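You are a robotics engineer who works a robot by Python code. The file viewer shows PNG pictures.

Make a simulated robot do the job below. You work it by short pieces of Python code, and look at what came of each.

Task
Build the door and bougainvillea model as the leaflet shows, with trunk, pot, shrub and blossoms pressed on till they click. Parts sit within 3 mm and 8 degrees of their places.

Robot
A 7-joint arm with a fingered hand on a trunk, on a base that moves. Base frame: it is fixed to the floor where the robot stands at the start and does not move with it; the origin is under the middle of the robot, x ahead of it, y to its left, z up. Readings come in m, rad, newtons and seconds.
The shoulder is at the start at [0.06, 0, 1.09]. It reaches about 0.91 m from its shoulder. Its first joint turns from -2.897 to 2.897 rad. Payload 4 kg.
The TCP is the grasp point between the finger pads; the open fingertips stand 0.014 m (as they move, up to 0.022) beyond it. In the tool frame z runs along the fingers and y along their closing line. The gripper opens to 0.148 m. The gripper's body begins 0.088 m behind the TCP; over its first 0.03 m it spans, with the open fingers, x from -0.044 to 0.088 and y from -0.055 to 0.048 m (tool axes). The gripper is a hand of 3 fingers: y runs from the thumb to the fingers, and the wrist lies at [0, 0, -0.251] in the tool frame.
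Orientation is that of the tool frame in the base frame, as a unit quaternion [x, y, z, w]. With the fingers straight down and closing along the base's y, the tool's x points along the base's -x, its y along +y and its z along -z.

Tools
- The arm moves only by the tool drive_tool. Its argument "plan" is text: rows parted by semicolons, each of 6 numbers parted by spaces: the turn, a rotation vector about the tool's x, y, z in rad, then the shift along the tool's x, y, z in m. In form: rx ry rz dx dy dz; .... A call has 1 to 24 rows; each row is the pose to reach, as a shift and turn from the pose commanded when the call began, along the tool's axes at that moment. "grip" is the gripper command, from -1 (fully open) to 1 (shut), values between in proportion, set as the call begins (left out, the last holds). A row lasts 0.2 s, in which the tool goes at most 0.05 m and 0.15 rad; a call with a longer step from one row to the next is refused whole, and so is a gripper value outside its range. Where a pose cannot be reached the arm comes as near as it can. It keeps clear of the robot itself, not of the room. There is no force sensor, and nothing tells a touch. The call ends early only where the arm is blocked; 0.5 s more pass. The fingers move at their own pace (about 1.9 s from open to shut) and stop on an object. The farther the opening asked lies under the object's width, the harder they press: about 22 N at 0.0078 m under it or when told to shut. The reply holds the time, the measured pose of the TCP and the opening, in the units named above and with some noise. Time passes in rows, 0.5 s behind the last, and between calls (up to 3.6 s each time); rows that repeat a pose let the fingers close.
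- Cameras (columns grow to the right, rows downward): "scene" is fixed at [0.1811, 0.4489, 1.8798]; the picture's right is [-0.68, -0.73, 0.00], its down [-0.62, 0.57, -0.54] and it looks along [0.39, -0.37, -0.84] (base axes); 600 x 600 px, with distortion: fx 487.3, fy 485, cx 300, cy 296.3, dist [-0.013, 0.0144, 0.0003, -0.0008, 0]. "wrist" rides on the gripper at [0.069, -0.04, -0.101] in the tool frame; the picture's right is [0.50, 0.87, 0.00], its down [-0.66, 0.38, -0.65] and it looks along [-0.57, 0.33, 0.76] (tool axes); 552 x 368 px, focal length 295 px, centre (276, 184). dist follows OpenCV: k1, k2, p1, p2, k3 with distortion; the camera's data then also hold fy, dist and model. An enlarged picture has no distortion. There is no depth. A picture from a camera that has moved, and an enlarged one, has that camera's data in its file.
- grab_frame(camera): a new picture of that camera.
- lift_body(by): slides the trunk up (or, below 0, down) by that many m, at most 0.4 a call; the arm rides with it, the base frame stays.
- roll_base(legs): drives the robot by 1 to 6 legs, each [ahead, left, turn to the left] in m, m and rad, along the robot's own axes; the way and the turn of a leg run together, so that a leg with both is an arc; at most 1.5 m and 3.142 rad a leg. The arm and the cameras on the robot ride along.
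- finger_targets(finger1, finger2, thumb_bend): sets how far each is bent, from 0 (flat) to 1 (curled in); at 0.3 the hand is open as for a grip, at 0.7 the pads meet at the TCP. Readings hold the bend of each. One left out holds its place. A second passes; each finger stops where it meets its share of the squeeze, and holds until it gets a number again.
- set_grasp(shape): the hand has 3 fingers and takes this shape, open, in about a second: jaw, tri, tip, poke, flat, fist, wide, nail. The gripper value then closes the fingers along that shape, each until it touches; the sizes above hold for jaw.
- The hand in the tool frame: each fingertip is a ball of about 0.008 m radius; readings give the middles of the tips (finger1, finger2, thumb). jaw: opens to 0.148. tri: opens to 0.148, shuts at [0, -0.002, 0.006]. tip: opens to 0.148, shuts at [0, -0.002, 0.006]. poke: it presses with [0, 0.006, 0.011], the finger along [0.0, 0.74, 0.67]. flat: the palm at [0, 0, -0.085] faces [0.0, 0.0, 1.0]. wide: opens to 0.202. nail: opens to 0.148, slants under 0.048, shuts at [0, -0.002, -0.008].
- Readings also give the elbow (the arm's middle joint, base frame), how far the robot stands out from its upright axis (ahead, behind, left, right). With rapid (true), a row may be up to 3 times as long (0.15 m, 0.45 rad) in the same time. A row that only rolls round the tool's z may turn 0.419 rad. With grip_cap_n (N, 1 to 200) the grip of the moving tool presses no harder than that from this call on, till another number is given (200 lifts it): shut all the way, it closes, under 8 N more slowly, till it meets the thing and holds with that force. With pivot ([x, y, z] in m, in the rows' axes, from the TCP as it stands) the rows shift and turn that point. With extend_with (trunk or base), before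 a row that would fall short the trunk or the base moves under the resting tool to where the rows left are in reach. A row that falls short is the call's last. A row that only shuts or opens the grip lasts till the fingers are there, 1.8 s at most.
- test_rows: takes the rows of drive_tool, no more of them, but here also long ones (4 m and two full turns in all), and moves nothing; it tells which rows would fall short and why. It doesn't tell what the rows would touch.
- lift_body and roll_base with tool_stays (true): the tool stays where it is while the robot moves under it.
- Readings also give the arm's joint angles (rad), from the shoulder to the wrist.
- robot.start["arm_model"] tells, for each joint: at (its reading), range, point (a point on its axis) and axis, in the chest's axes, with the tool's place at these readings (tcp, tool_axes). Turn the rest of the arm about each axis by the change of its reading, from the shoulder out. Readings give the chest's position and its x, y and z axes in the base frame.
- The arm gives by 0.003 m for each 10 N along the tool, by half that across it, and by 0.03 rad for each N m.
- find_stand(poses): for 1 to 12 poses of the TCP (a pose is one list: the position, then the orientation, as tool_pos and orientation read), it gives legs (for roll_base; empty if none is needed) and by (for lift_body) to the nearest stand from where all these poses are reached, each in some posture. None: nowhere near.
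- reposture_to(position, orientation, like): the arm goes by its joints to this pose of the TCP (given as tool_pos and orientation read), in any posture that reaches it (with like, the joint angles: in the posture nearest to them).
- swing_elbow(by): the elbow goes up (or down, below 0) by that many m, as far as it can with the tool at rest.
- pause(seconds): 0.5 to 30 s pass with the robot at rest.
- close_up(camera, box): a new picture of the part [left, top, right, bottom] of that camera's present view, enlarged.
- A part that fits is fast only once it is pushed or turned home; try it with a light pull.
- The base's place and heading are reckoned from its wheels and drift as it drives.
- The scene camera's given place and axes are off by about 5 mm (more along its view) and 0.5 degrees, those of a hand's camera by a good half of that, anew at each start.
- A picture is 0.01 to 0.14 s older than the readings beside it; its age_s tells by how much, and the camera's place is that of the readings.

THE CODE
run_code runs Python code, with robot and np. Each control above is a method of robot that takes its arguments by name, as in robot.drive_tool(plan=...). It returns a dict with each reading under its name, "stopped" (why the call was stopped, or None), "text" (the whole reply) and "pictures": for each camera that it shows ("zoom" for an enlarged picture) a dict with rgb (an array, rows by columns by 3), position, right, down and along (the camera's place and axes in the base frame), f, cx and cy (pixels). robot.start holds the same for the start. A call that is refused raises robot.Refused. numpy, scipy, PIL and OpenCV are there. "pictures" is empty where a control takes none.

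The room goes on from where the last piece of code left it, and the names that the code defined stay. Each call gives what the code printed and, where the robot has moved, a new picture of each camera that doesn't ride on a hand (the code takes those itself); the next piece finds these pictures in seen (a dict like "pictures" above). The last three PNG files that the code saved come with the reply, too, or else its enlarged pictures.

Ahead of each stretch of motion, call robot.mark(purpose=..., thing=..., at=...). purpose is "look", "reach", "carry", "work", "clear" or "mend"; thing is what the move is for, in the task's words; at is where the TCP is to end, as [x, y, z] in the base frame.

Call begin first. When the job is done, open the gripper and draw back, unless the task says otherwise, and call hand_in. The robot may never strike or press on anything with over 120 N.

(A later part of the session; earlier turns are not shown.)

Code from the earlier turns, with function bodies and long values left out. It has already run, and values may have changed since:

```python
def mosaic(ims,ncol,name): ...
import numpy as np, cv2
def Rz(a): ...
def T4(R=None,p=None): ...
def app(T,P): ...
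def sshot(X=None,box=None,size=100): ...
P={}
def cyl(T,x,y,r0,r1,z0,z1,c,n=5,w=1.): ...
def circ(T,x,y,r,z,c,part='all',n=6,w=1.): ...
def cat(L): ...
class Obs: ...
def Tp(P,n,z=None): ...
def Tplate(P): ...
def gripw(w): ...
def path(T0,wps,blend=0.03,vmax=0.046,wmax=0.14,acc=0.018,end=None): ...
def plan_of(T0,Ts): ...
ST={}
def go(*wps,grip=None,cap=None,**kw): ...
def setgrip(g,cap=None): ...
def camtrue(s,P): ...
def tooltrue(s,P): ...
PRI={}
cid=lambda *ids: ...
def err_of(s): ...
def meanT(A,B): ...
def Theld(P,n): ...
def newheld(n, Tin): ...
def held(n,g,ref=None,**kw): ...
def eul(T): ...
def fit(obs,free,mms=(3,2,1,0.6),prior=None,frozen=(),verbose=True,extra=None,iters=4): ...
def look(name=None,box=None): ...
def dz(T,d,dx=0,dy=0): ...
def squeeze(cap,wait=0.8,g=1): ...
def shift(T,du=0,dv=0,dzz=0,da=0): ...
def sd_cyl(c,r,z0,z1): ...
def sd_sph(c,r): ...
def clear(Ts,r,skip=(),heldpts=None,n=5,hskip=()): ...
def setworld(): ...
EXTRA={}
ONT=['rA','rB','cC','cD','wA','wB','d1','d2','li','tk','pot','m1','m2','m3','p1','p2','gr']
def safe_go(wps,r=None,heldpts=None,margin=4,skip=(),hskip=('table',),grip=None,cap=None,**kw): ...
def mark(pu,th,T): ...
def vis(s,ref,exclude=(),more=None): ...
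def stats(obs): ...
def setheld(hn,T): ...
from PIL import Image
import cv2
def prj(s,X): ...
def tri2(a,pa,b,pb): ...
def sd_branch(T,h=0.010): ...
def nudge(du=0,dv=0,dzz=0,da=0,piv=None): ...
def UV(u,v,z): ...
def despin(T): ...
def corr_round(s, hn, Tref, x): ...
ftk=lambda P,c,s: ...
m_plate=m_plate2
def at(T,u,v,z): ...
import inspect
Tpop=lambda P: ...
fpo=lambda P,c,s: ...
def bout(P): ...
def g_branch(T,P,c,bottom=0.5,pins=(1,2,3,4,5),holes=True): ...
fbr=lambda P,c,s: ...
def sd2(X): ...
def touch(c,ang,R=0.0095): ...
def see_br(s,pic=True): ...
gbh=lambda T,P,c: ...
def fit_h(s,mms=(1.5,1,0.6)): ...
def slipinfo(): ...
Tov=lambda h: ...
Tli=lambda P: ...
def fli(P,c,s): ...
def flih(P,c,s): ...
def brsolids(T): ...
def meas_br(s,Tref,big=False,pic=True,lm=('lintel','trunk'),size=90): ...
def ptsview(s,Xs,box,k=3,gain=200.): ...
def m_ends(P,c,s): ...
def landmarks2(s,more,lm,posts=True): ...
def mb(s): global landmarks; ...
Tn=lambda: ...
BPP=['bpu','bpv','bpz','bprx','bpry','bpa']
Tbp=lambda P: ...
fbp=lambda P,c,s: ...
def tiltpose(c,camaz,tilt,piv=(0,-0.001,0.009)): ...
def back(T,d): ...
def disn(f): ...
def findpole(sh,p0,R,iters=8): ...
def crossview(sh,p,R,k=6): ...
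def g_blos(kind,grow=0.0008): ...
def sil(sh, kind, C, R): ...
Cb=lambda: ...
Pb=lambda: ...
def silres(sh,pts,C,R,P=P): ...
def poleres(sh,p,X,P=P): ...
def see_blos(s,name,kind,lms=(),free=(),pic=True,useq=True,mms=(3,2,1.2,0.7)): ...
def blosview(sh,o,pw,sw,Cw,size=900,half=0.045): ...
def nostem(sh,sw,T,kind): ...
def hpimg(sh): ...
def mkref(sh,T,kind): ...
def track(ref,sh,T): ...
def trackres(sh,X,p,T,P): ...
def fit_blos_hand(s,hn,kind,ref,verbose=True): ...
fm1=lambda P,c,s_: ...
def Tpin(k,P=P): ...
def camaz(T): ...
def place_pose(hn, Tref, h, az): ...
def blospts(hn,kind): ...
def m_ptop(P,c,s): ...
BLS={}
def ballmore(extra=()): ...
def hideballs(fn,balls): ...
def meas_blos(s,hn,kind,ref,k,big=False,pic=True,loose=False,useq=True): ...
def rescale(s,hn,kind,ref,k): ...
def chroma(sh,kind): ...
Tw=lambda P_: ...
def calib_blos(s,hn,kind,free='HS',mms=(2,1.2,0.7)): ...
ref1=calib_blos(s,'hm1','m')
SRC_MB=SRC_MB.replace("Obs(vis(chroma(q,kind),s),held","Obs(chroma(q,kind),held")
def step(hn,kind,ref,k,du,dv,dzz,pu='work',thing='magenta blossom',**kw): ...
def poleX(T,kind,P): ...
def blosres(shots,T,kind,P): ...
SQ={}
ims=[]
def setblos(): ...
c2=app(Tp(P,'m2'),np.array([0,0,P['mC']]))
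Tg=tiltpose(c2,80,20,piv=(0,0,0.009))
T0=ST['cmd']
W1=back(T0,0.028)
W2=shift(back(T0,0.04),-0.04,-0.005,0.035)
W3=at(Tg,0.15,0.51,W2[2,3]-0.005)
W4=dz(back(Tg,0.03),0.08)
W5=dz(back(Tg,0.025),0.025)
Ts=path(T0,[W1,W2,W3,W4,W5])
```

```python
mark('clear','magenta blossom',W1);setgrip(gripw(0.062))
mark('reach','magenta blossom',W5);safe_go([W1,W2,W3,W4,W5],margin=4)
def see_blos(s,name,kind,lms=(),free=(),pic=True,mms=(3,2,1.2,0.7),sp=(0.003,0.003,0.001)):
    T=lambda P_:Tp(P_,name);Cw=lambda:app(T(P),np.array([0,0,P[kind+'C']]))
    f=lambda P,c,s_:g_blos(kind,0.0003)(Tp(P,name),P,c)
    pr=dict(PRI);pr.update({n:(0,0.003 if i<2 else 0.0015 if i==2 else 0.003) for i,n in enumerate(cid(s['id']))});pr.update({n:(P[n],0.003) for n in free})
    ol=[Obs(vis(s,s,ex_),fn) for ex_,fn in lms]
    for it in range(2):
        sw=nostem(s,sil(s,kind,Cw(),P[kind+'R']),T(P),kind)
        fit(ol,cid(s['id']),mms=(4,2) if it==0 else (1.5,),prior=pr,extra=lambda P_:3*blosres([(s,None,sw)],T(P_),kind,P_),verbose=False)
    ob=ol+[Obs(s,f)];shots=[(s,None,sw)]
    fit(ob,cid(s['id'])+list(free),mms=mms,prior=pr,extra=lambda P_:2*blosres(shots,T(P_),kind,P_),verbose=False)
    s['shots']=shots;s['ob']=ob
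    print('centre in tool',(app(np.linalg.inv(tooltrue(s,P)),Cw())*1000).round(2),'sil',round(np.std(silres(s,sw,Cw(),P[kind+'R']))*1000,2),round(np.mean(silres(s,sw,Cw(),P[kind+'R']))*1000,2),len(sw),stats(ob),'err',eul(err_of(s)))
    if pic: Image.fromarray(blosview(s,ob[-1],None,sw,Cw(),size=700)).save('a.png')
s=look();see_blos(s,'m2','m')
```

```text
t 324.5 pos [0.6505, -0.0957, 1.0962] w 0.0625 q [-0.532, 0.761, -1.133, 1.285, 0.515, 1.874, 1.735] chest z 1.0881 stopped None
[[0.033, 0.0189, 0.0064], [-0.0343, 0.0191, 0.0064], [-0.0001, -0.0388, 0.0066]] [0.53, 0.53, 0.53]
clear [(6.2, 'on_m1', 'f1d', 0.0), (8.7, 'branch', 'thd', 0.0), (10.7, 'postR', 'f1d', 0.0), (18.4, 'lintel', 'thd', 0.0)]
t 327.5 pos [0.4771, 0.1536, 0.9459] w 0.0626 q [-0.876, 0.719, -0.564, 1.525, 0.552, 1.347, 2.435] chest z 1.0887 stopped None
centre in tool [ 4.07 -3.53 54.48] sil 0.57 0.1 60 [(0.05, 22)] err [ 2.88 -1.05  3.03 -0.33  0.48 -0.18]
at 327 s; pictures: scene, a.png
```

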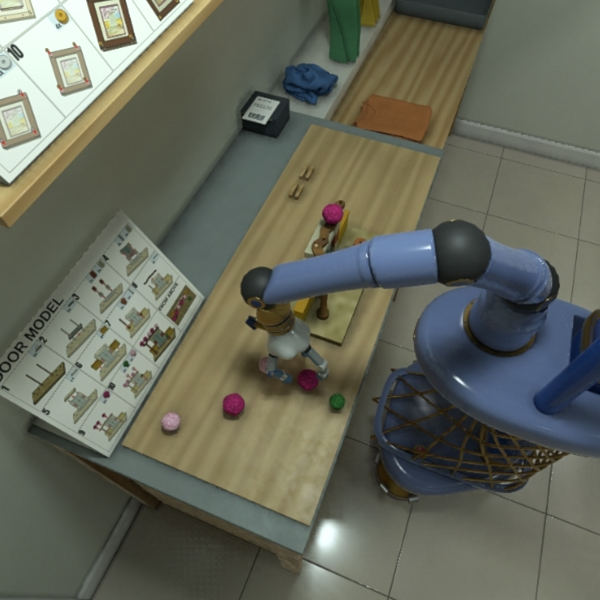

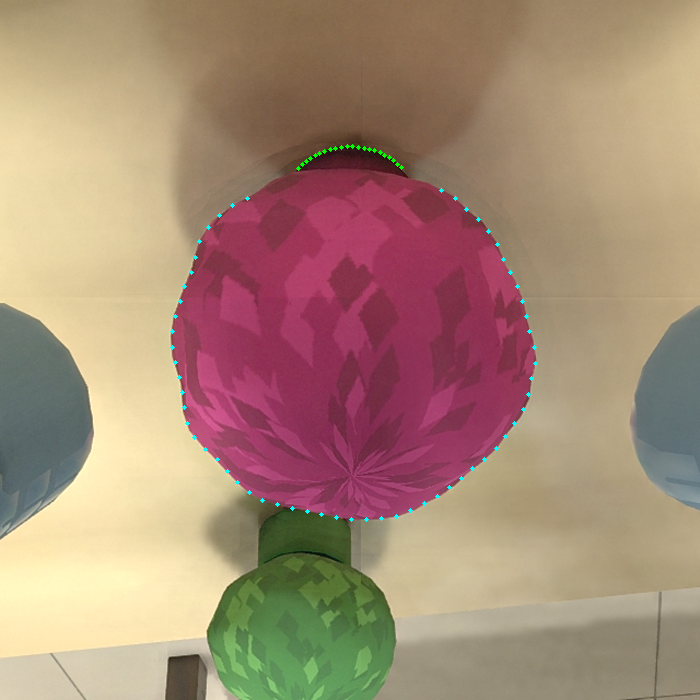

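```python
def see_blos(s,name,kind,lms=(),free=(),pic=True,mms=(3,2,1.2,0.7),others=()):
    T=lambda P_:Tp(P_,name);Cw=lambda P_=P:app(T(P_),np.array([0,0,P_[kind+'C']]))
    f=lambda P,c,s_:g_blos(kind,0.0003)(Tp(P,name),P,c)
    P['dR']=0.;pr=dict(PRI);pr.update({n:(0,0.002 if i<2 else 0.001 if i==2 else 0.003) for i,n in enumerate(cid(s['id']))});pr.update({n:(P[n],0.003) for n in free});pr['dR']=(0,0.0003)
    ol=[Obs(vis(s,s,ex_),fn) for ex_,fn in lms]
    for it in range(2):
        sw=nostem(s,sil(s,kind,Cw(),P[kind+'R']),T(P),kind);ex=lambda P_:np.tanh(silres(s,sw,Cw(P_),P_[kind+'R']+P_['dR'],P_)/0.002)*0.002/0.0015
        fit(ol,cid(s['id'])+['dR'],mms=(4,2) if it==0 else (1.5,),prior=pr,extra=ex,verbose=False)
    ob=ol+[Obs(s,f)]
    fit(ob,cid(s['id'])+list(free)+['dR'],mms=mms,prior=pr,extra=ex,verbose=False)
    s['sw']=sw;s['ob']=ob
    print('centre in tool',(app(np.linalg.inv(tooltrue(s,P)),Cw())*1000).round(2),'sil',round(np.std(silres(s,sw,Cw(),P[kind+'R']))*1000,2),round(np.mean(silres(s,sw,Cw(),P[kind+'R']))*1000,2),len(sw),stats(ob),'err',eul(err_of(s)),'cam',[round(P[n]*1000,1) for n in cid(s['id'])])
    if pic: Image.fromarray(blosview(s,ob[-1],None,sw,Cw(),size=700)).save('a.png')
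see_blos(s,'m2','m',pic=False);sM2=s
Tg=tiltpose(c2,80,20,piv=(0,0,0.009));Ta=Tg.copy();Ta[:3,3]-=tooltrue(s,P)[:3,3]-s['cmd'][:3,3]
mark('reach','magenta blossom',Ta);safe_go([back(Ta,0.022),Ta],skip=('m2',),margin=4,blend=0.012)
s=look();see_blos(s,'m2','m')
```

```text
centre in tool [ 4.12 -3.55 54.32] sil 0.56 0.07 60 [(0.05, 22)] err [ 2.82 -1.02  3.19 -0.33  0.5  -0.18] cam [np.float64(2.3), np.float64(-0.7), np.float64(-0.4), np.float64(0.6), np.float64(0.9), np.float64(-0.0)]
clear [(13.5, 'gr', 'f2d', 1.0), (15.5, 'table', 'f1d', 1.0), (40.4, 'p1', 'thm', 1.0), (49.2, 'wBp', 'f1p', 0.5)]
t 328.4 pos [0.4666, 0.148, 0.9023] w 0.0626 q [-0.878, 0.768, -0.534, 1.592, 0.586, 1.239, 2.402] chest z 1.0887 stopped None
centre in tool [-0.74 -0.48  9.18] sil 0.61 -0.18 52 [(0.04, 28)] err [ 3.49 -0.58  3.   -0.26  0.46 -0.17] cam [np.float64(2.9), np.float64(-2.6), np.float64(-0.5), np.float64(0.4), np.float64(0.6), np.float64(0.0)]
at 328 s; pictures: scene, a.png
```

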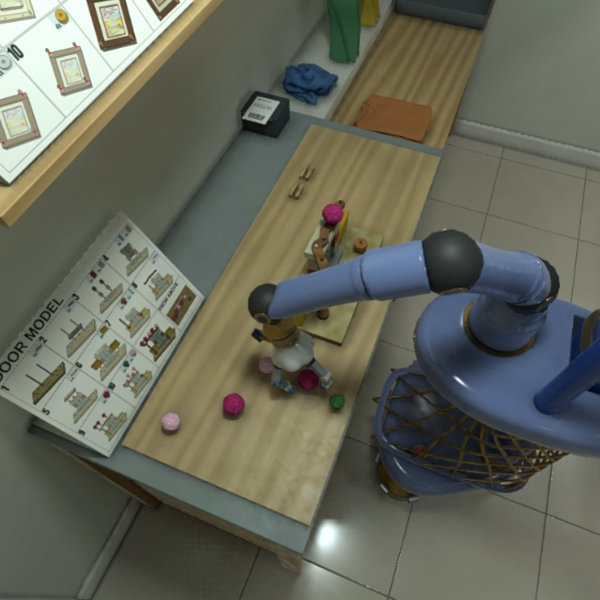

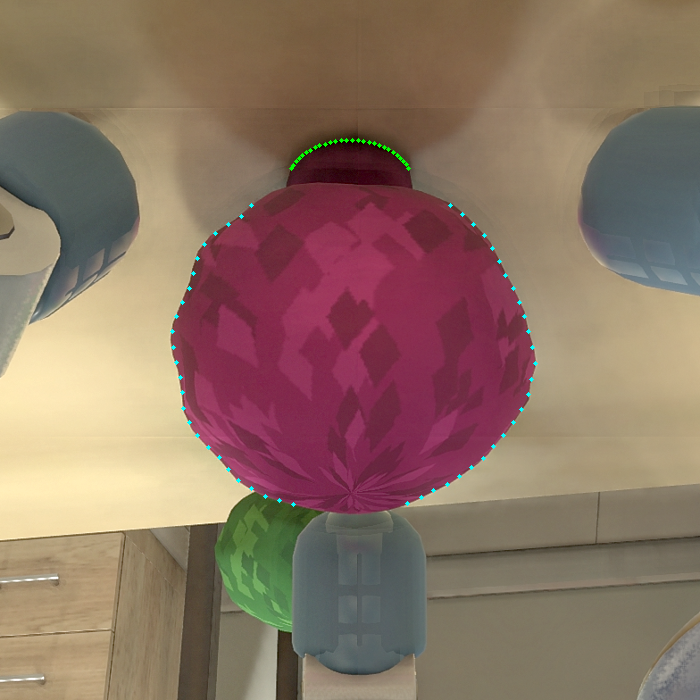

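```python
def setpole(s,T,kind):
    P.update(polex=0.,poley=0.);pw=findpole(s,findpole(s,prj(s,poleX(T,kind,P))[0],40),28)
    fit([],['polex','poley',kind+'H'],mms=(1,),prior={'polex':(0,0.0007),'poley':(0,0.0007),kind+'H':(P[kind+'H'],0.0004)},extra=lambda P_:poleres(s,pw,poleX(T,kind,P_),P_)/0.00005,verbose=False)
    print('pole',[round(P[n]*1000,2) for n in('polex','poley',kind+'H')])
for nm in ('fit_blos_hand',):
    src=inspect.getsource(fit_blos_hand).replace("app(Tw(P),np.array([0,0,P[kind+'H']]))","poleX(Tw(P),kind,P)");SRC_FH=src;exec(src)
SRC_MB=SRC_MB.replace("app(Tw(P),np.array([0,0,P[kind+'H']]))","poleX(Tw(P),kind,P)");exec(SRC_MB)
def grab(s,name,hn,thing,cap=14):
    kind=name[0];T=Tp(P,name);setpole(s,T,kind);ref=mkref(s,T,kind);newheld(hn,np.linalg.inv(tooltrue(s,P))@T);off=[P[n] for n in cid(s['id'])]
    mark('reach',thing,ST['cmd']);squeeze(cap,wait=1.0)
    s2=look();fit_blos_hand(s2,hn,kind,ref)
    o,ex,pw,sw,X,p=s2['bl'];Image.fromarray(blosview(s2,o,pw,p,app(tooltrue(s2,P)@Theld(P,hn),np.array([0,0,P[kind+'C']])),size=700)).save('a.png')
    ONT.remove(name);setworld();return s2,ref
s,ref2=grab(s,'m2','hm2','magenta blossom')
```

```text
pole [np.float64(0.28), np.float64(0.1), np.float64(48.66)]
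t 329.9 pos [0.4667, 0.1482, 0.9022] w 0.0392 q [-0.878, 0.766, -0.534, 1.592, 0.586, 1.237, 2.402] chest z 1.0886 stopped None
330.9 [[0.0219, 0.0118, 0.0056], [-0.0238, 0.0138, 0.0046], [0.0005, -0.026, 0.0059]] 0.0396
tracked 120 rms px 0.052 pole [ 0.01 -0.11] [(0.03, 28)] centre in tool [-1.22  0.81  8.29] world tilt [3.31 0.1 ]
at 331 s; pictures: scene, a.png
```

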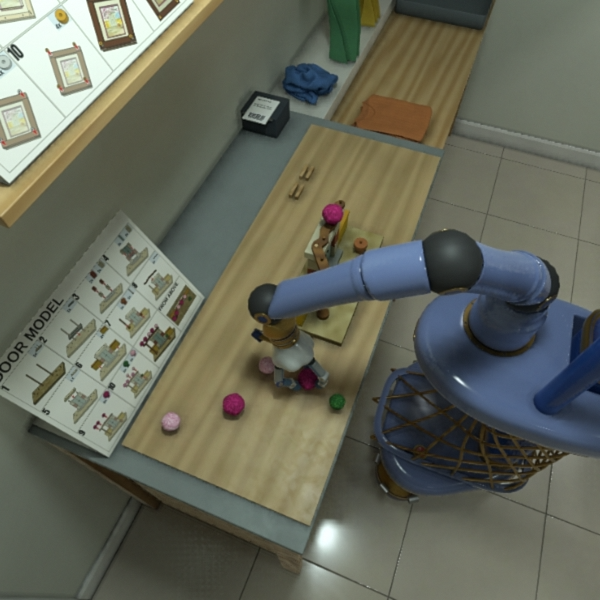

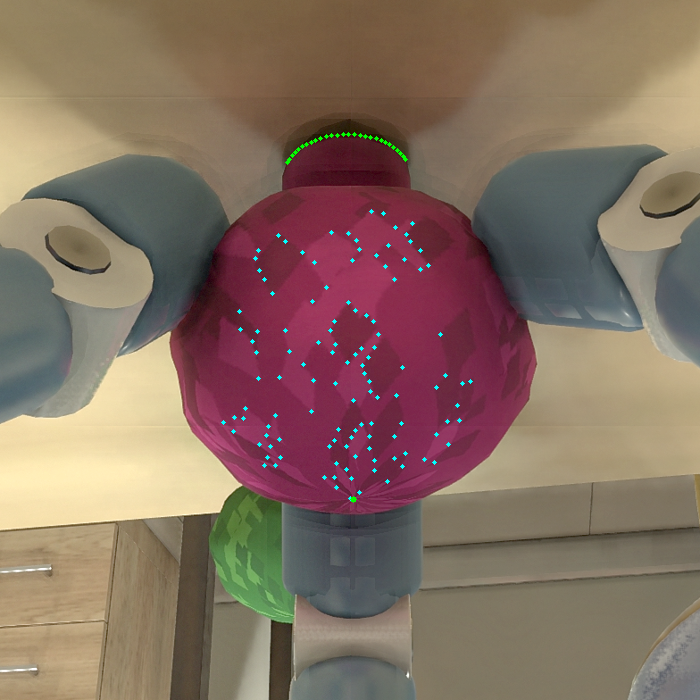

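```python
Tend=place_pose('hm2',Tpin(1),0.018,80);Tend[:3,3]-=Tplate(P)[:3,:3]@np.array([-0.0009,0.001,-0.002])
print(np.degrees(np.arccos(-Tend[2,2])),camaz(Tend))
T0=ST['cmd'];Wa=dz(T0,0.05);Wb=meanT(T0,Tend);Wb[:3,3]=UV(0.11,0.50,Tend[2,3]-0.03);Wc=shift(Tend,-0.025,0,0.022)
mark('carry','magenta blossom',Tend);safe_go([Wa,Wb,Wc,Tend],heldpts=blospts('hm2','m'),margin=8)
def calib2(s,hn,kind,ref):
    # scale about the wrist camera from the stem's edge in the scene picture; then the pole as a 3-D point
    Tw=lambda P_:tooltrue(s,P_)@Theld(P_,hn);q=s['q'];cam=camtrue(s,P)[:3,3];T0=Tw(P);S0_=P[kind+'S'];P['sc']=0.
    def Ts(P_):
        T=T0.copy();T[:3,3]=cam+(T0[:3,3]-cam)*(1+P_['sc']);return T
    o=Obs(chroma(q,kind),lambda P_,c,s_:g_blos(kind,0.0003)(Ts(P_),P_,c))
    fit([o],['sc'],mms=(3,2,1.2,0.7),prior={'sc':(0,0.02)},verbose=False);f=1+P['sc'];print('scale',round(f,4),stats([o]))
    setheld(hn,np.linalg.inv(tooltrue(s,P))@Ts(P));ref['X']=ref['X']*f
    pq=findpole(q,findpole(q,prj(q,poleX(Tw(P),kind,P))[0],24),18);Y,d=tri2(s,s['bl'][2],q,pq);Y=app(np.linalg.inv(Tw(P)),Y);print('pole',(Y*1000).round(2),'miss',round(d*1000,2))
    if d<0.0005 and np.hypot(*Y[:2])<0.002: P['polex'],P['poley'],P[kind+'H']=Y
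    else:
        for n in('polex','poley',kind+'H'): P[n]*=f
s=meas_blos(look(),'hm2','m',ref2,1,big=True,useq=False)
```

```text
22.58212273475063 79.9999997125673
clear [(11.3, 'branch', 'held', 1.0), (17.8, 'table', 'thd', 0.0), (22.0, 'gr', 'f2d', 0.0), (25.4, 'trunkpin', 'held', 1.0)]
t 333.1 pos [0.5597, 0.0352, 1.1128] w 0.0396 q [-0.646, 0.508, -0.651, 1.344, 0.367, 1.773, 2.281] chest z 1.0887 stopped None
Traceback (most recent call last):
  File "code280", line 17, in <module>
    s=meas_blos(look(),'hm2','m',ref2,1,big=True,useq=False)
AttributeError: 'NoneType' object has no attribute 'any'
at 333 s; pictures: scene, 3877_zoom.png, 3878_zoom.png, 3879_zoom.png
```

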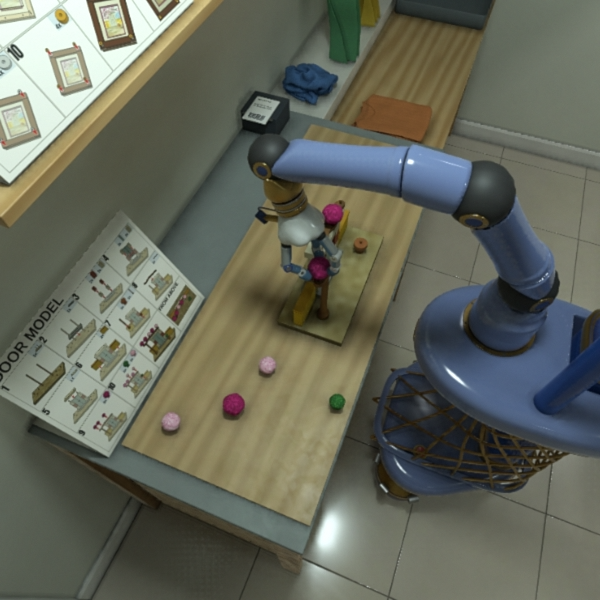

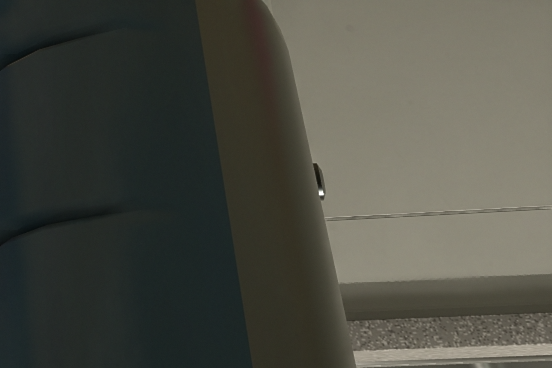

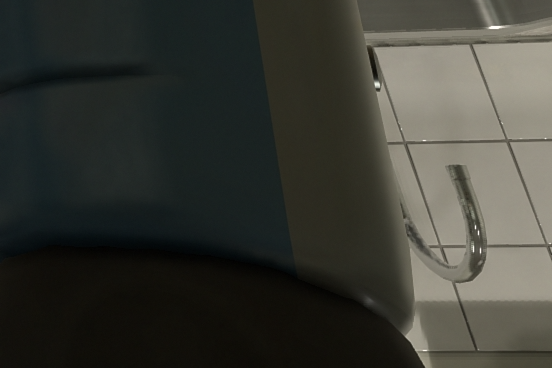

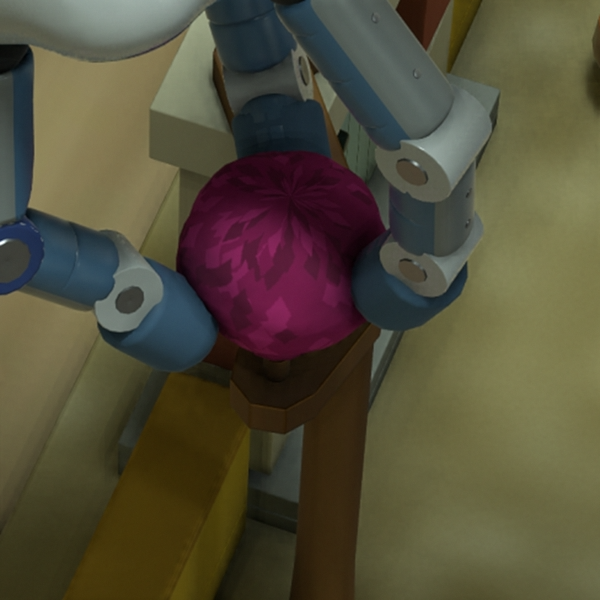

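```python
SRC_MB=SRC_MB.replace("stats(ol+[o]+oq))","stats([x for x in ol+[o]+oq if x.ok is not None]))");exec(SRC_MB)
s=meas_blos(look(),'hm2','m',ref2,1,big=True,useq=False)
```

```text
wrist [ 0.69  0.1  15.99  1.79  0.52] both [ 0.7   0.12 16.01  1.78  0.53] pole q [0.39 0.21] False 
  branch [  0.37   0.84 165.23  -0.28   0.06   0.03] lintel [np.float64(0.16), np.float64(-0.21), np.float64(1.46)] 
  centre in tool [-1.2   0.83  8.06] hand-cmd (plate axes) [-0.37  0.69 -4.74] stem z over plate 191.86 111 [(0.06, 104), (0.04, 30), (0.09, 29), (0.02, 14)]
at 333 s; pictures: m.png
```

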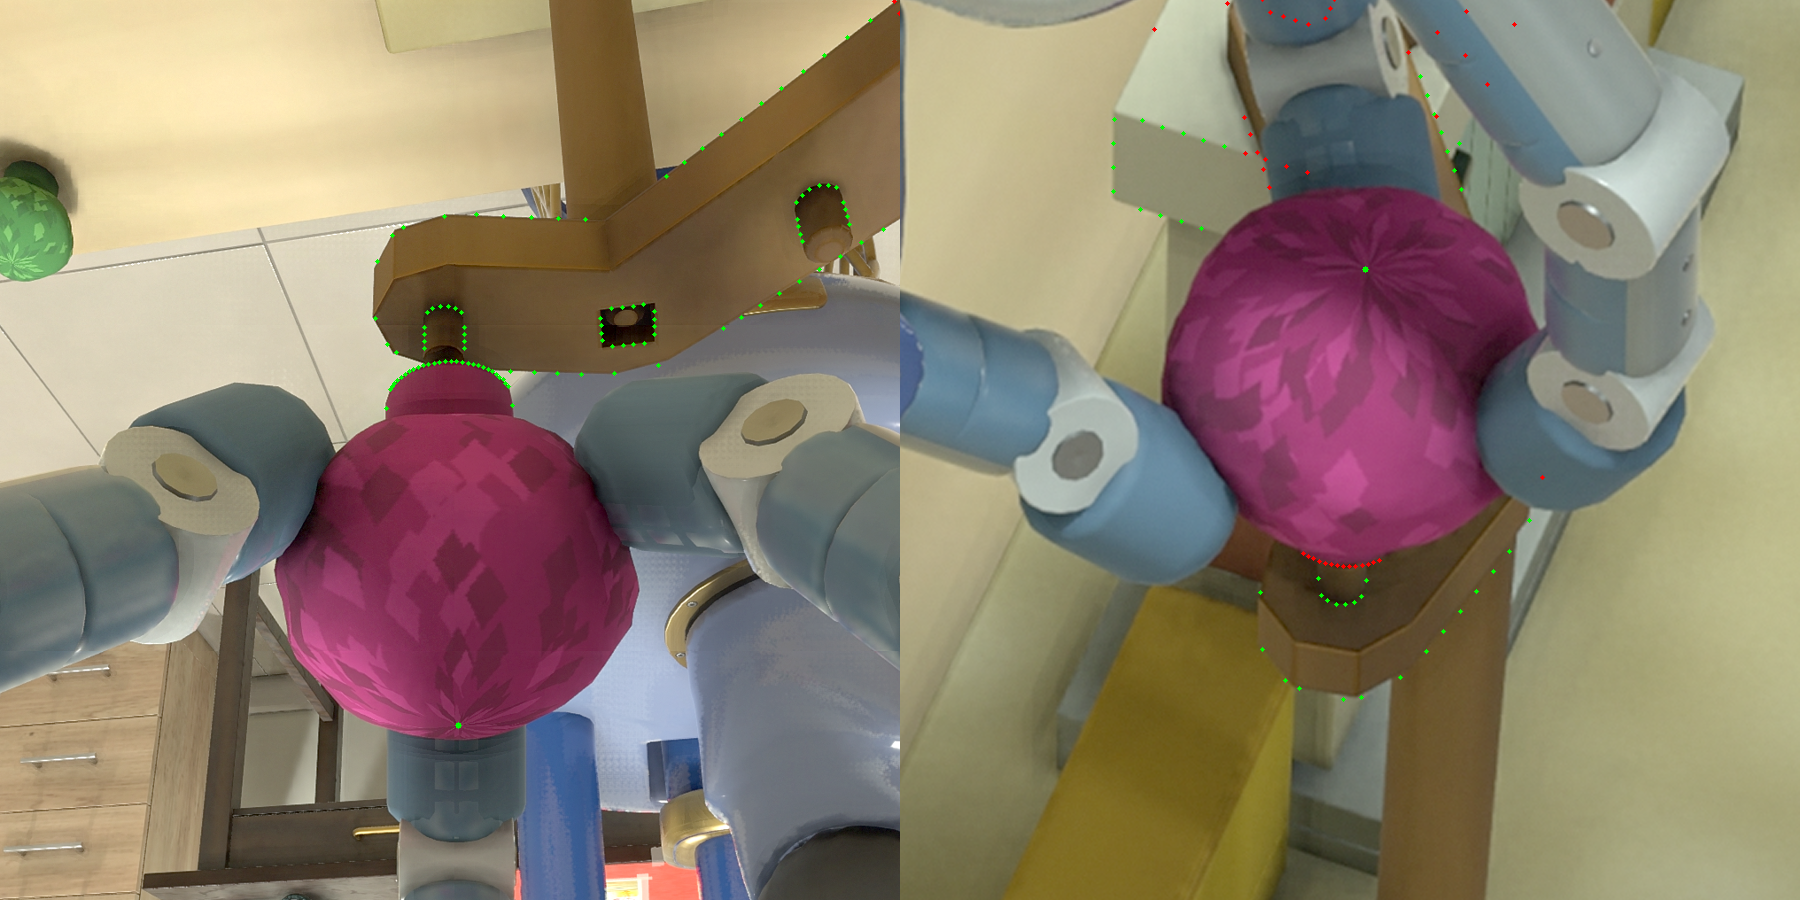

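```python
def warp_ref(ref,Tref_,sh,T,kind):
    # the reference picture as it would look in sh, ball at pose T
    C=app(T,np.array([0,0,P[kind+'C']]));R=P[kind+'R'];c,z=prj(sh,C);rp=int(R*sh['f']/z*1.05);x0,y0=int(c[0])-rp,int(c[1])-rp
    yy,xx=np.mgrid[y0:y0+2*rp,x0:x0+2*rp];Tc=camtrue(sh,P);d=np.stack([(xx-sh['cx'])/sh['f'],(yy-sh['cy'])/sh['f'],np.ones(xx.shape)],-1)@Tc[:3,:3].T;d/=np.linalg.norm(d,axis=-1)[...,None]
    o=Tc[:3,3];b=d@(C-o);disc=b*b-(C-o)@(C-o)+R*R;m=disc>(0.45*R)**2;X=o+d*(b-np.sqrt(np.maximum(disc,0)))[...,None]
    Y=app(Tref_@np.linalg.inv(T),X);p,_=prj(ref['sh'],Y);Cr=app(Tref_,np.array([0,0,P[kind+'C']]));v=camtrue(ref['sh'],P)[:3,3]-Y
    m&=((Y-Cr)*v).sum(-1)/R/np.linalg.norm(v,axis=-1)>0.4
    return cv2.remap(hpimg(ref['sh']),p[...,0].astype(np.float32),p[...,1].astype(np.float32),cv2.INTER_LINEAR),m,(x0,y0,rp),app(np.linalg.inv(T),X)
def spin_search(ref,Tref_,sh,T,kind,angs):
    out=[]
    for a in angs:
        w,m,(x0,y0,rp),_=warp_ref(ref,Tref_,sh,T@T4(Rz(np.radians(a)),[0,0,0]),kind)
        if m.sum()<5000: continue
        w=(w.astype(np.float32)-128)*m;cur=hpimg(sh)[y0-12:y0+2*rp+12,x0-12:x0+2*rp+12].astype(np.float32)-128
        cc=cv2.matchTemplate(cur,w,cv2.TM_CCORR);out.append((float(cc.max()/np.sqrt((w**2).sum())/np.sqrt(((cur[12:-12,12:-12]*m)**2).sum())),a))
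    return sorted(out)[::-1]
def cross_track(ref,Tref_,sh,T,kind):
    for it in range(3):
        w,m,(x0,y0,rp),Xo=warp_ref(ref,Tref_,sh,T,kind);cur=np.ascontiguousarray(hpimg(sh)[y0:y0+2*rp,x0:x0+2*rp])
        p0=cv2.goodFeaturesToTrack(w,200,0.02,8,mask=cv2.erode(m.astype(np.uint8)*255,np.ones((13,13),np.uint8)),blockSize=9)[:,0]
        p,st,_=cv2.calcOpticalFlowPyrLK(w,cur,p0,None,winSize=(25,25),maxLevel=2);pb,st2,_=cv2.calcOpticalFlowPyrLK(cur,w,p,None,winSize=(25,25),maxLevel=2)
        ok=(st[:,0]>0)&(st2[:,0]>0)&(np.linalg.norm(pb-p0,axis=1)<0.7);X=Xo[p0[ok,1].astype(int),p0[ok,0].astype(int)];p=p[ok]+[x0,y0]
        K=np.array([[sh['f'],0,sh['cx']],[0,sh['f'],sh['cy']],[0,0,1]]);Tc=np.linalg.inv(camtrue(sh,P))@T
        r,rv,tv,inl=cv2.solvePnPRansac(X.astype(float),p.astype(float),K,None,cv2.Rodrigues(Tc[:3,:3])[0],Tc[:3,3].copy().reshape(3,1),True,300,2.5)
        T=camtrue(sh,P)@T4(cv2.Rodrigues(rv)[0],tv[:,0]);X,p=X[inl[:,0]],p[inl[:,0]]
    return T,X,p
Xr=ref1['X'];K=np.array([[ref1['sh']['f'],0,ref1['sh']['cx']],[0,ref1['sh']['f'],ref1['sh']['cy']],[0,0,1]])
r_,rv,tv=cv2.solvePnP(Xr.astype(float),ref1['p'].astype(float),K,None,flags=cv2.SOLVEPNP_SQPNP);Tref1=camtrue(ref1['sh'],P)@T4(cv2.Rodrigues(rv)[0],tv[:,0])
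Tw=tooltrue(s,P)@Theld(P,'hm2');ss=spin_search(ref1,Tref1,s,Tw,'m',range(-180,180,3));print(ss[:4])
T2,X,p=cross_track(ref1,Tref1,s,Tw@T4(Rz(np.radians(ss[0][1])),[0,0,0]),'m')
print(len(X),np.std(trackres(s,X,p,T2,P))*0.12,'offset by m1 reference',eul(despin(np.linalg.inv(Tpin(1))@T2)))
azr=lambda sh,T:np.degrees(np.arctan2(*app(np.linalg.inv(T),camtrue(sh,P)[:3,3])[1::-1]));print(azr(ref1['sh'],Tref1),azr(s,T2))
```

```text
[(0.7634984254837036, 39), (0.7249307632446289, 42), (0.6449958086013794, 36), (0.44794902205467224, 33)]
113 0.101787522519277 offset by m1 reference [ 1.97  0.3  16.55  0.65  0.02  0.  ]
-6.025703276121871 -23.86700123725975
at 333 s; pictures: none, as the robot has not moved
```

```python
def calib3(s,hn,kind,H,stemq=False,sig=0.03):
    hp=['%s_%d'%(hn,i) for i in range(6)];Tw=lambda P_:tooltrue(s,P_)@Theld(P_,hn);q=s['q'];P.update(polex=0.,poley=0.);P[kind+'H']=H
    pq=findpole(q,findpole(q,prj(q,poleX(Tw(P),kind,P))[0],24),18);pw=s['bl'][2]
    ob=[Obs(s,held(hn,g_blos(kind,0.0003)))]+([Obs(chroma(q,kind),held(hn,g_blos(kind,0.0003),ref=s))] if stemq else [])
    pr={n:(P[n],0.003 if i<3 else sig) for i,n in enumerate(hp)};pr[kind+'H']=(H,0.00015)
    fit(ob,hp+[kind+'H'],mms=(1.5,1,0.6),prior=pr,extra=lambda P_:blosres([(s,pw,None),(q,pq,None)],Tw(P_),kind,P_),verbose=False)
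    Xp=poleX(Tw(P),kind,P);print('pole res',(poleres(s,pw,Xp)*1000).round(2),(poleres(q,pq,Xp)*1000).round(2),'H',round(P[kind+'H']*1000,2),stats(ob))
    return mkref(s,Tw(P),kind)
keep=(Theld(P,'hm2').copy(),P['polex'],P['poley'],P['mH'])
ref2b=calib3(s,'hm2','m',0.04886);print(eul(despin(np.linalg.inv(Tpin(1))@tooltrue(s,P)@Theld(P,'hm2'))),app(Theld(P,'hm2'),np.array([0,0,P['mC']]))*1000)
q=s['q'];Tw=tooltrue(s,P)@Theld(P,'hm2');c=camtrue(q,P)[:3,3];L=cat(g_blos('m',-0.003)(Tw,P,c));Lp=cat(cyl(Tpin(1),0,0,0.003,0.003,0,0.007,c,n=4)+circ(Tpin(1),0,0,0.003,0,c,'near',n=3))
a=prj(q,Tw[:3,3])[0].astype(int);bx=(a[0]-75,a[1]-60,a[0]+75,a[1]+90)
Image.fromarray(ptsview(q,[L[0][L[2]],Lp[0][Lp[2]]],bx,k=6,gain=110.)).save('a.png')
```

```text
pole res [-0.01 -0.01] [ 0.06 -0.08] H 48.86 [(0.04, 30)]
[ 0.71  0.07 16.08  0.93  0.57  0.  ] [-0.9466  0.6479  7.8446]
at 333 s; pictures: a.png
```

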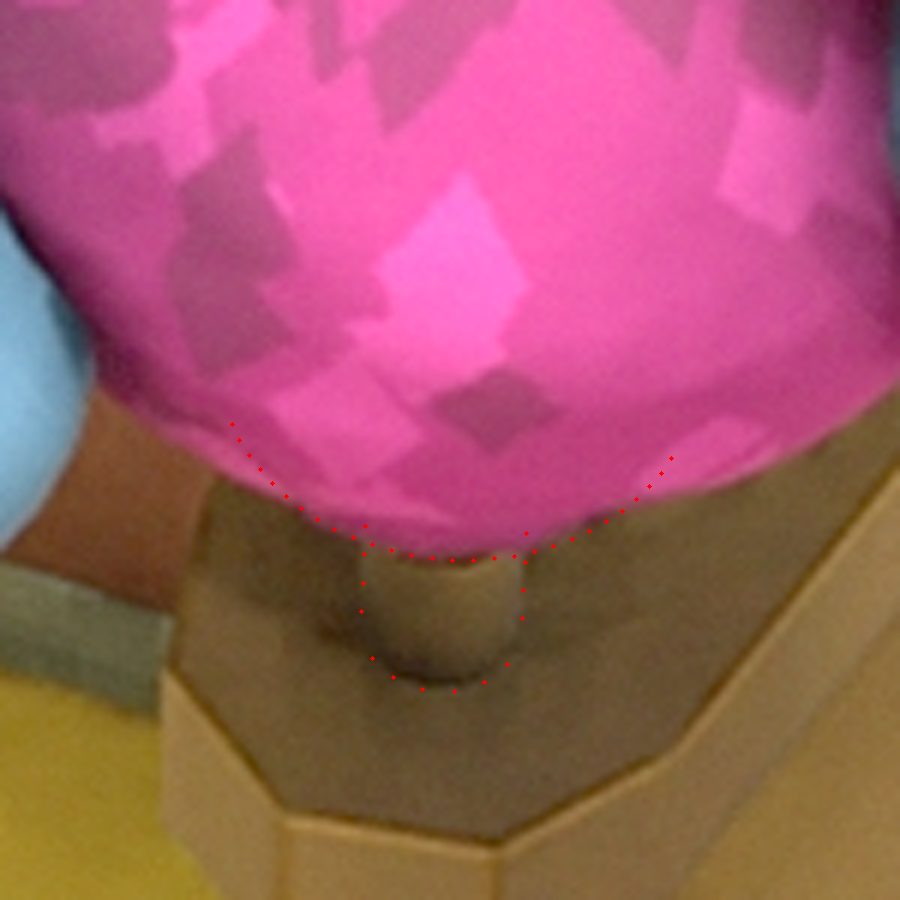

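```python
ref2=ref2b
SRC_MB=SRC_MB.replace("+(oq if useq else oq[1:])","+(oq if (useq and STEMQ[0]) else oq[1:])");exec(SRC_MB);STEMQ=[False]
s=meas_blos(s,'hm2','m',ref2,1,pic=False)
T=corr_round(s,'hm2',Tpin(1),[0,-0.2,10.3,0.3,0,0]);mark('carry','magenta blossom',T);go(T)
s=meas_blos(look(),'hm2','m',ref2,1)
```

```text
wrist [ 0.73  0.03 16.13  1.08  0.61] both [ 0.73  0.03 16.12  1.08  0.61] pole q [-0.   -0.03] True 
  branch [  0.48   0.89 165.24  -0.47  -0.05   0.03] lintel [np.float64(0.16), np.float64(-0.2), np.float64(1.59)] 
  centre in tool [-0.95  0.65  7.85] hand-cmd (plate axes) [-0.33  0.81 -4.83] stem z over plate 191.85 150 [(0.06, 104), (0.04, 28), (0.08, 30), (0.02, 14)]
t 333.7 pos [0.5593, 0.0386, 1.1086] w 0.0396 q [-0.648, 0.527, -0.649, 1.335, 0.363, 1.778, 2.288] chest z 1.0887 stopped None
wrist [ 0.02  0.49 10.85  0.49 -0.29] both [ 0.01  0.42 10.79  0.49 -0.33] pole q [ 0.03 -0.13] True 
  branch [  0.27   0.44 165.88  -0.59  -0.14  -0.07] lintel [np.float64(0.18), np.float64(-0.2), np.float64(1.39)] 
  centre in tool [-0.95  0.64  7.84] hand-cmd (plate axes) [-0.81  1.17 -3.85] stem z over plate 187.02 150 [(0.06, 101), (0.01, 4), (0.04, 28), (0.15, 16), (0.02, 12)]
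at 334 s; pictures: scene, m.png
```

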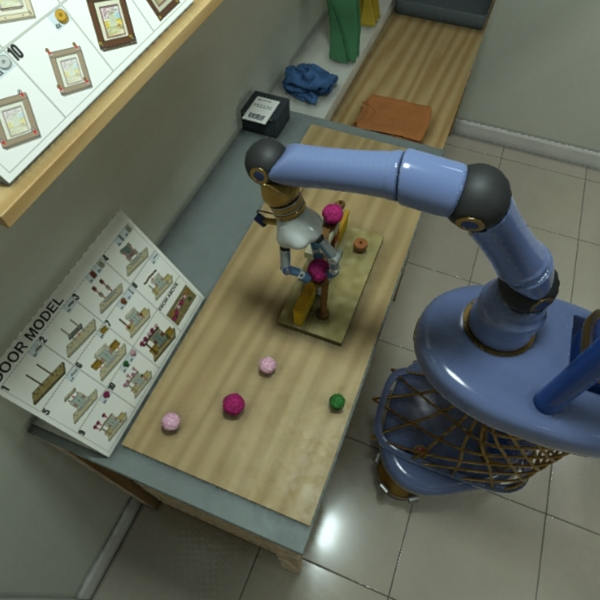

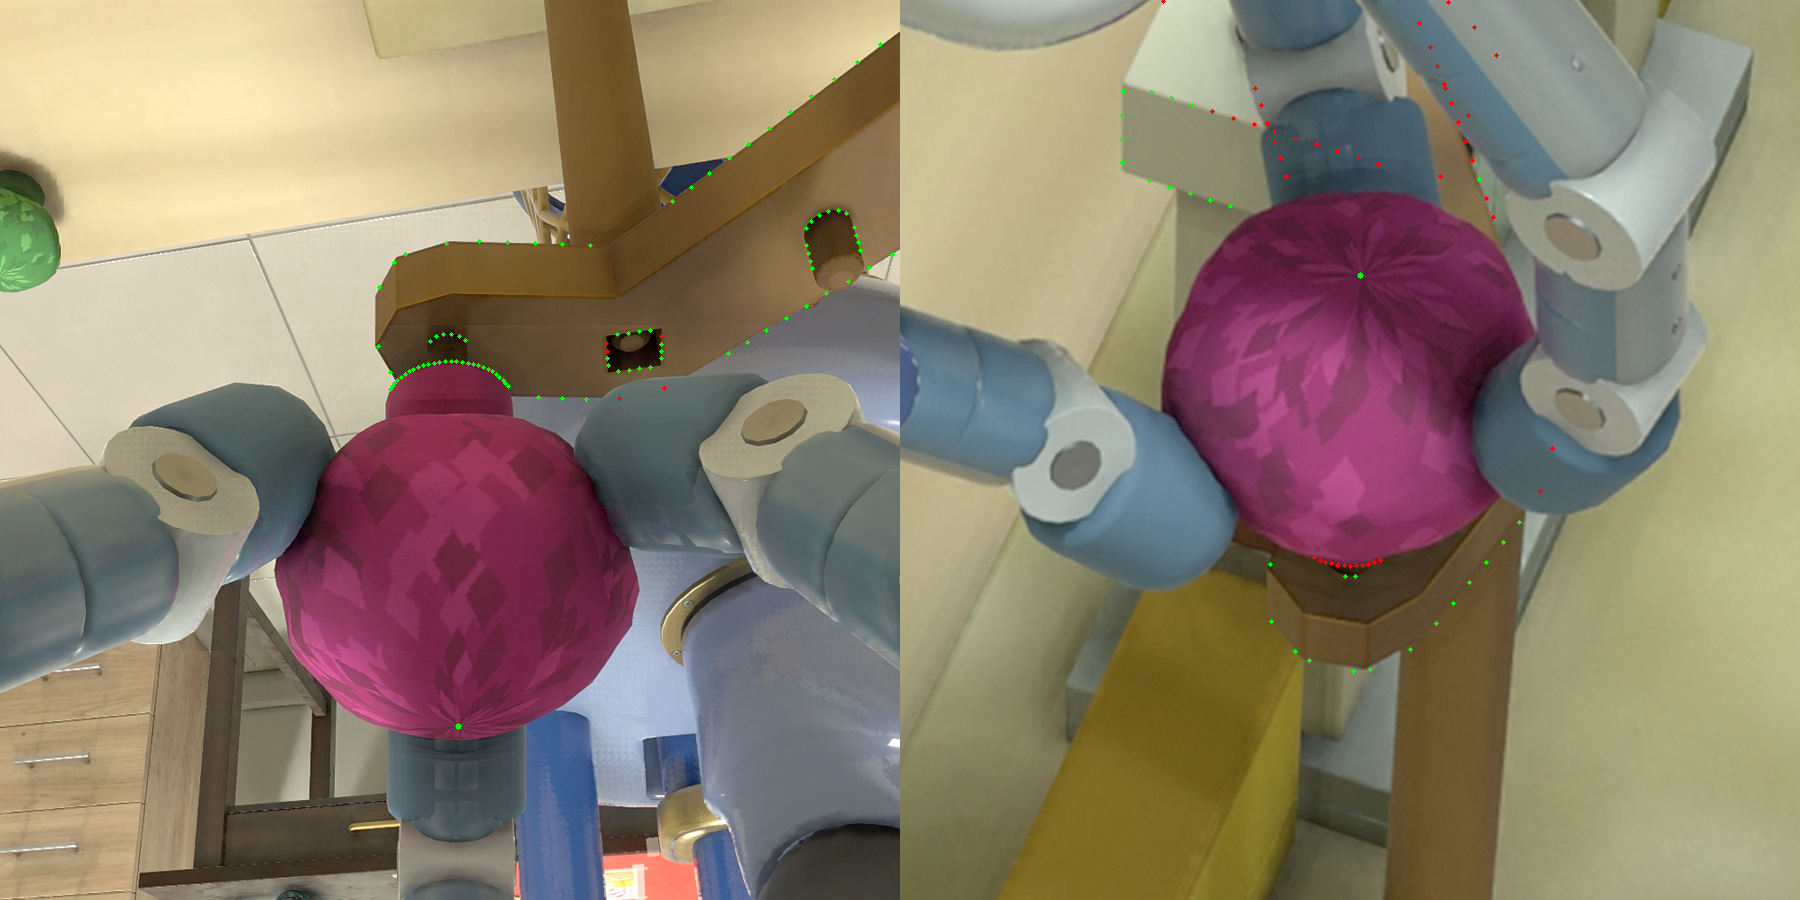

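```python
SRC_MB=SRC_MB.replace("hideballs(m_ptop,balls()))]","hideballs(m_ptop,balls()))]+[Obs(vis(s,s,e_),hideballs(f_,balls())) for e_,f_ in MORELM]").replace("pr.update({n:(P[n],(0.0005 if i<3 else 0.004)*(4 if loose else 1)) for i,n in enumerate(BPP)})","pr.update({n:(BP0[i],([0.0005,0.0005,0.0002,0.002,0.002,0.006][i] if not loose else [0.001,0.001,0.004,0.04,0.04,0.01][i])) for i,n in enumerate(BPP)})");exec(SRC_MB)
BP0=[0.0002,0.0002,0.1652,0,0.002,0];MORELM=[(('trunk','trunkb'),ftk),(('plate',),m_plate)]
X4=app(Tpin(4),np.array([0,0,0.04886]));box4=None
def m1pole(guess=None):
    q=sshot(X4,size=50);p=findpole(q,findpole(q,prj(q,X4)[0] if guess is None else guess,40),22);return p,q
p4_0,q4_0=m1pole();print(p4_0,prj(q4_0,X4))
T=nudge(0,-0.6,-1.8);mark('carry','magenta blossom',T);go(T)
s=meas_blos(look(),'hm2','m',ref2,1);print('m1 pole shift px',m1pole(p4_0)[0]-p4_0)
```

```text
[276.146  290.2898] (array([274.29  , 287.3763]), array(1.0311))
t 334.2 pos [0.5596, 0.0382, 1.1061] w 0.0396 q [-0.648, 0.527, -0.649, 1.34, 0.363, 1.772, 2.286] chest z 1.0887 stopped None
wrist [-0.2   0.73  8.74  0.05 -0.43] both [-0.2   0.66  8.7   0.11 -0.46] pole q [-0.19  0.21] True 
  branch [ -0.16   0.42 165.38  -0.19   0.26   0.04] lintel [np.float64(0.19), np.float64(-0.23), np.float64(1.58)] 
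  centre in tool [-0.94  0.64  7.83] hand-cmd (plate axes) [-1.09  1.56 -3.93] stem z over plate 185.15 150 [(0.07, 90), (0.03, 5), (0.02, 26), (0.1, 5), (0.03, 28), (0.23, 11), (0.01, 12)]
m1 pole shift px [0.0694 0.0862]
at 334 s; pictures: scene, m.png
```

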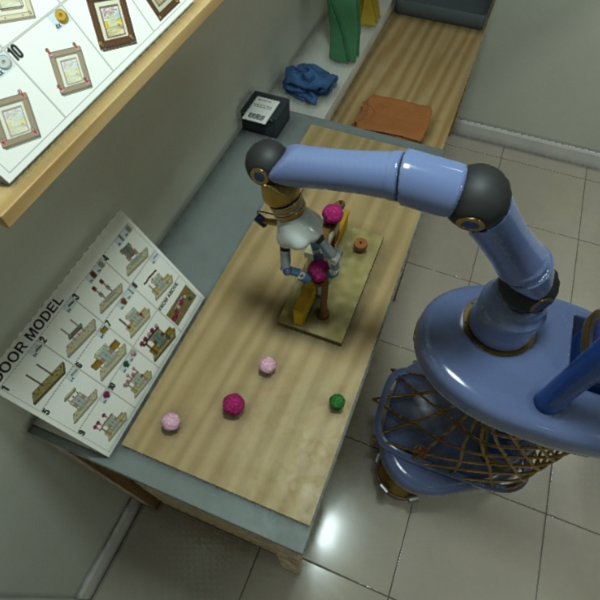

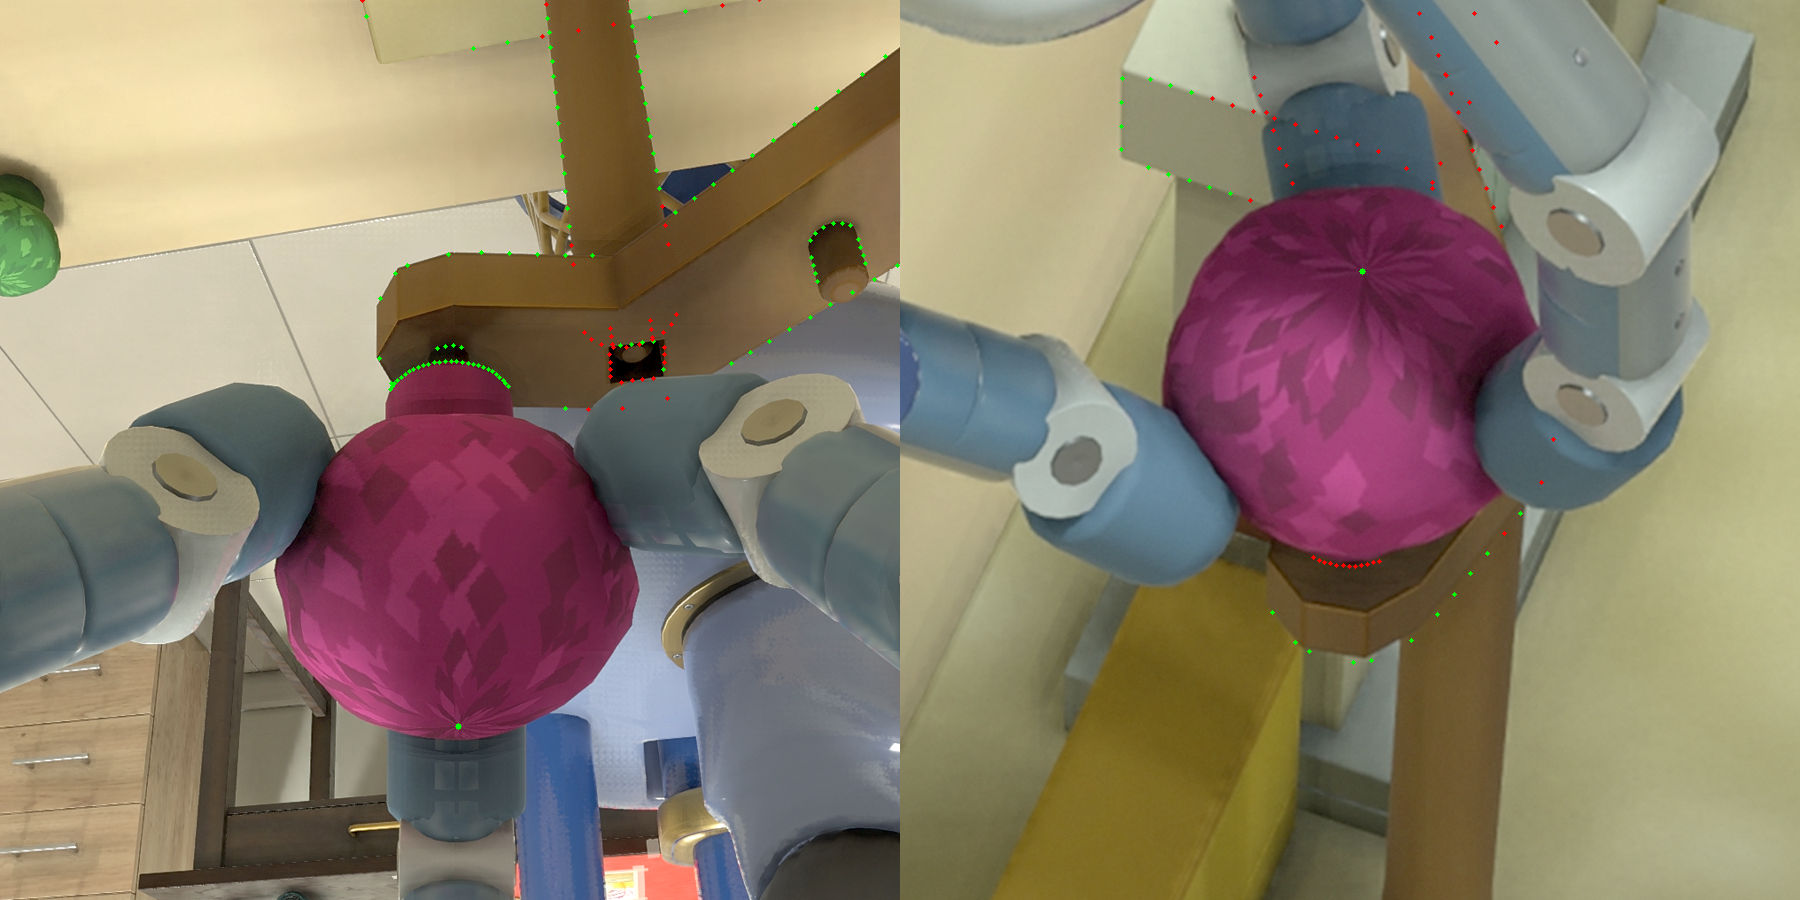

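```python
MORELM=[(('plate',),m_plate)]
def step1(du,dv,dzz,pu='carry',**kw):
    T=nudge(du,dv,dzz);mark(pu,'magenta blossom',T);go(T)
    s=meas_blos(look(),'hm2','m',ref2,1,pic=False,**kw);p,q=m1pole(p4_0);print('m1 pole shift px',(p-p4_0).round(2))
    mosaic([blosview(s,s['bl'][0],None,None,app(Tpin(1),np.array([0.012,0,0])),size=700,half=0.035),cv2.resize(q['rgb'],(700,700),interpolation=cv2.INTER_CUBIC)],2,'m.png');return s
s=step1(0.2,-0.9,-0.1)
```

```text
t 334.7 pos [0.5593, 0.0351, 1.1085] w 0.0396 q [-0.648, 0.524, -0.649, 1.344, 0.361, 1.772, 2.285] chest z 1.0887 stopped None
wrist [ 1.05  0.19  9.55  0.11 -0.38] both [ 1.05  0.06  9.42  0.13 -0.45] pole q [-0.08 -0.09] True 
  branch [  0.07   0.15 165.31  -0.2    0.22  -0.15] lintel [np.float64(0.18), np.float64(-0.2), np.float64(1.39)] 
  centre in tool [-0.96  0.64  7.87] hand-cmd (plate axes) [ 0.05  2.08 -3.26] stem z over plate 185.7 150 [(0.06, 101), (0.0, 5), (0.04, 5), (0.04, 28), (0.13, 15), (0.02, 13)]
m1 pole shift px [0.09 0.1 ]
at 335 s; pictures: scene, m.png
```

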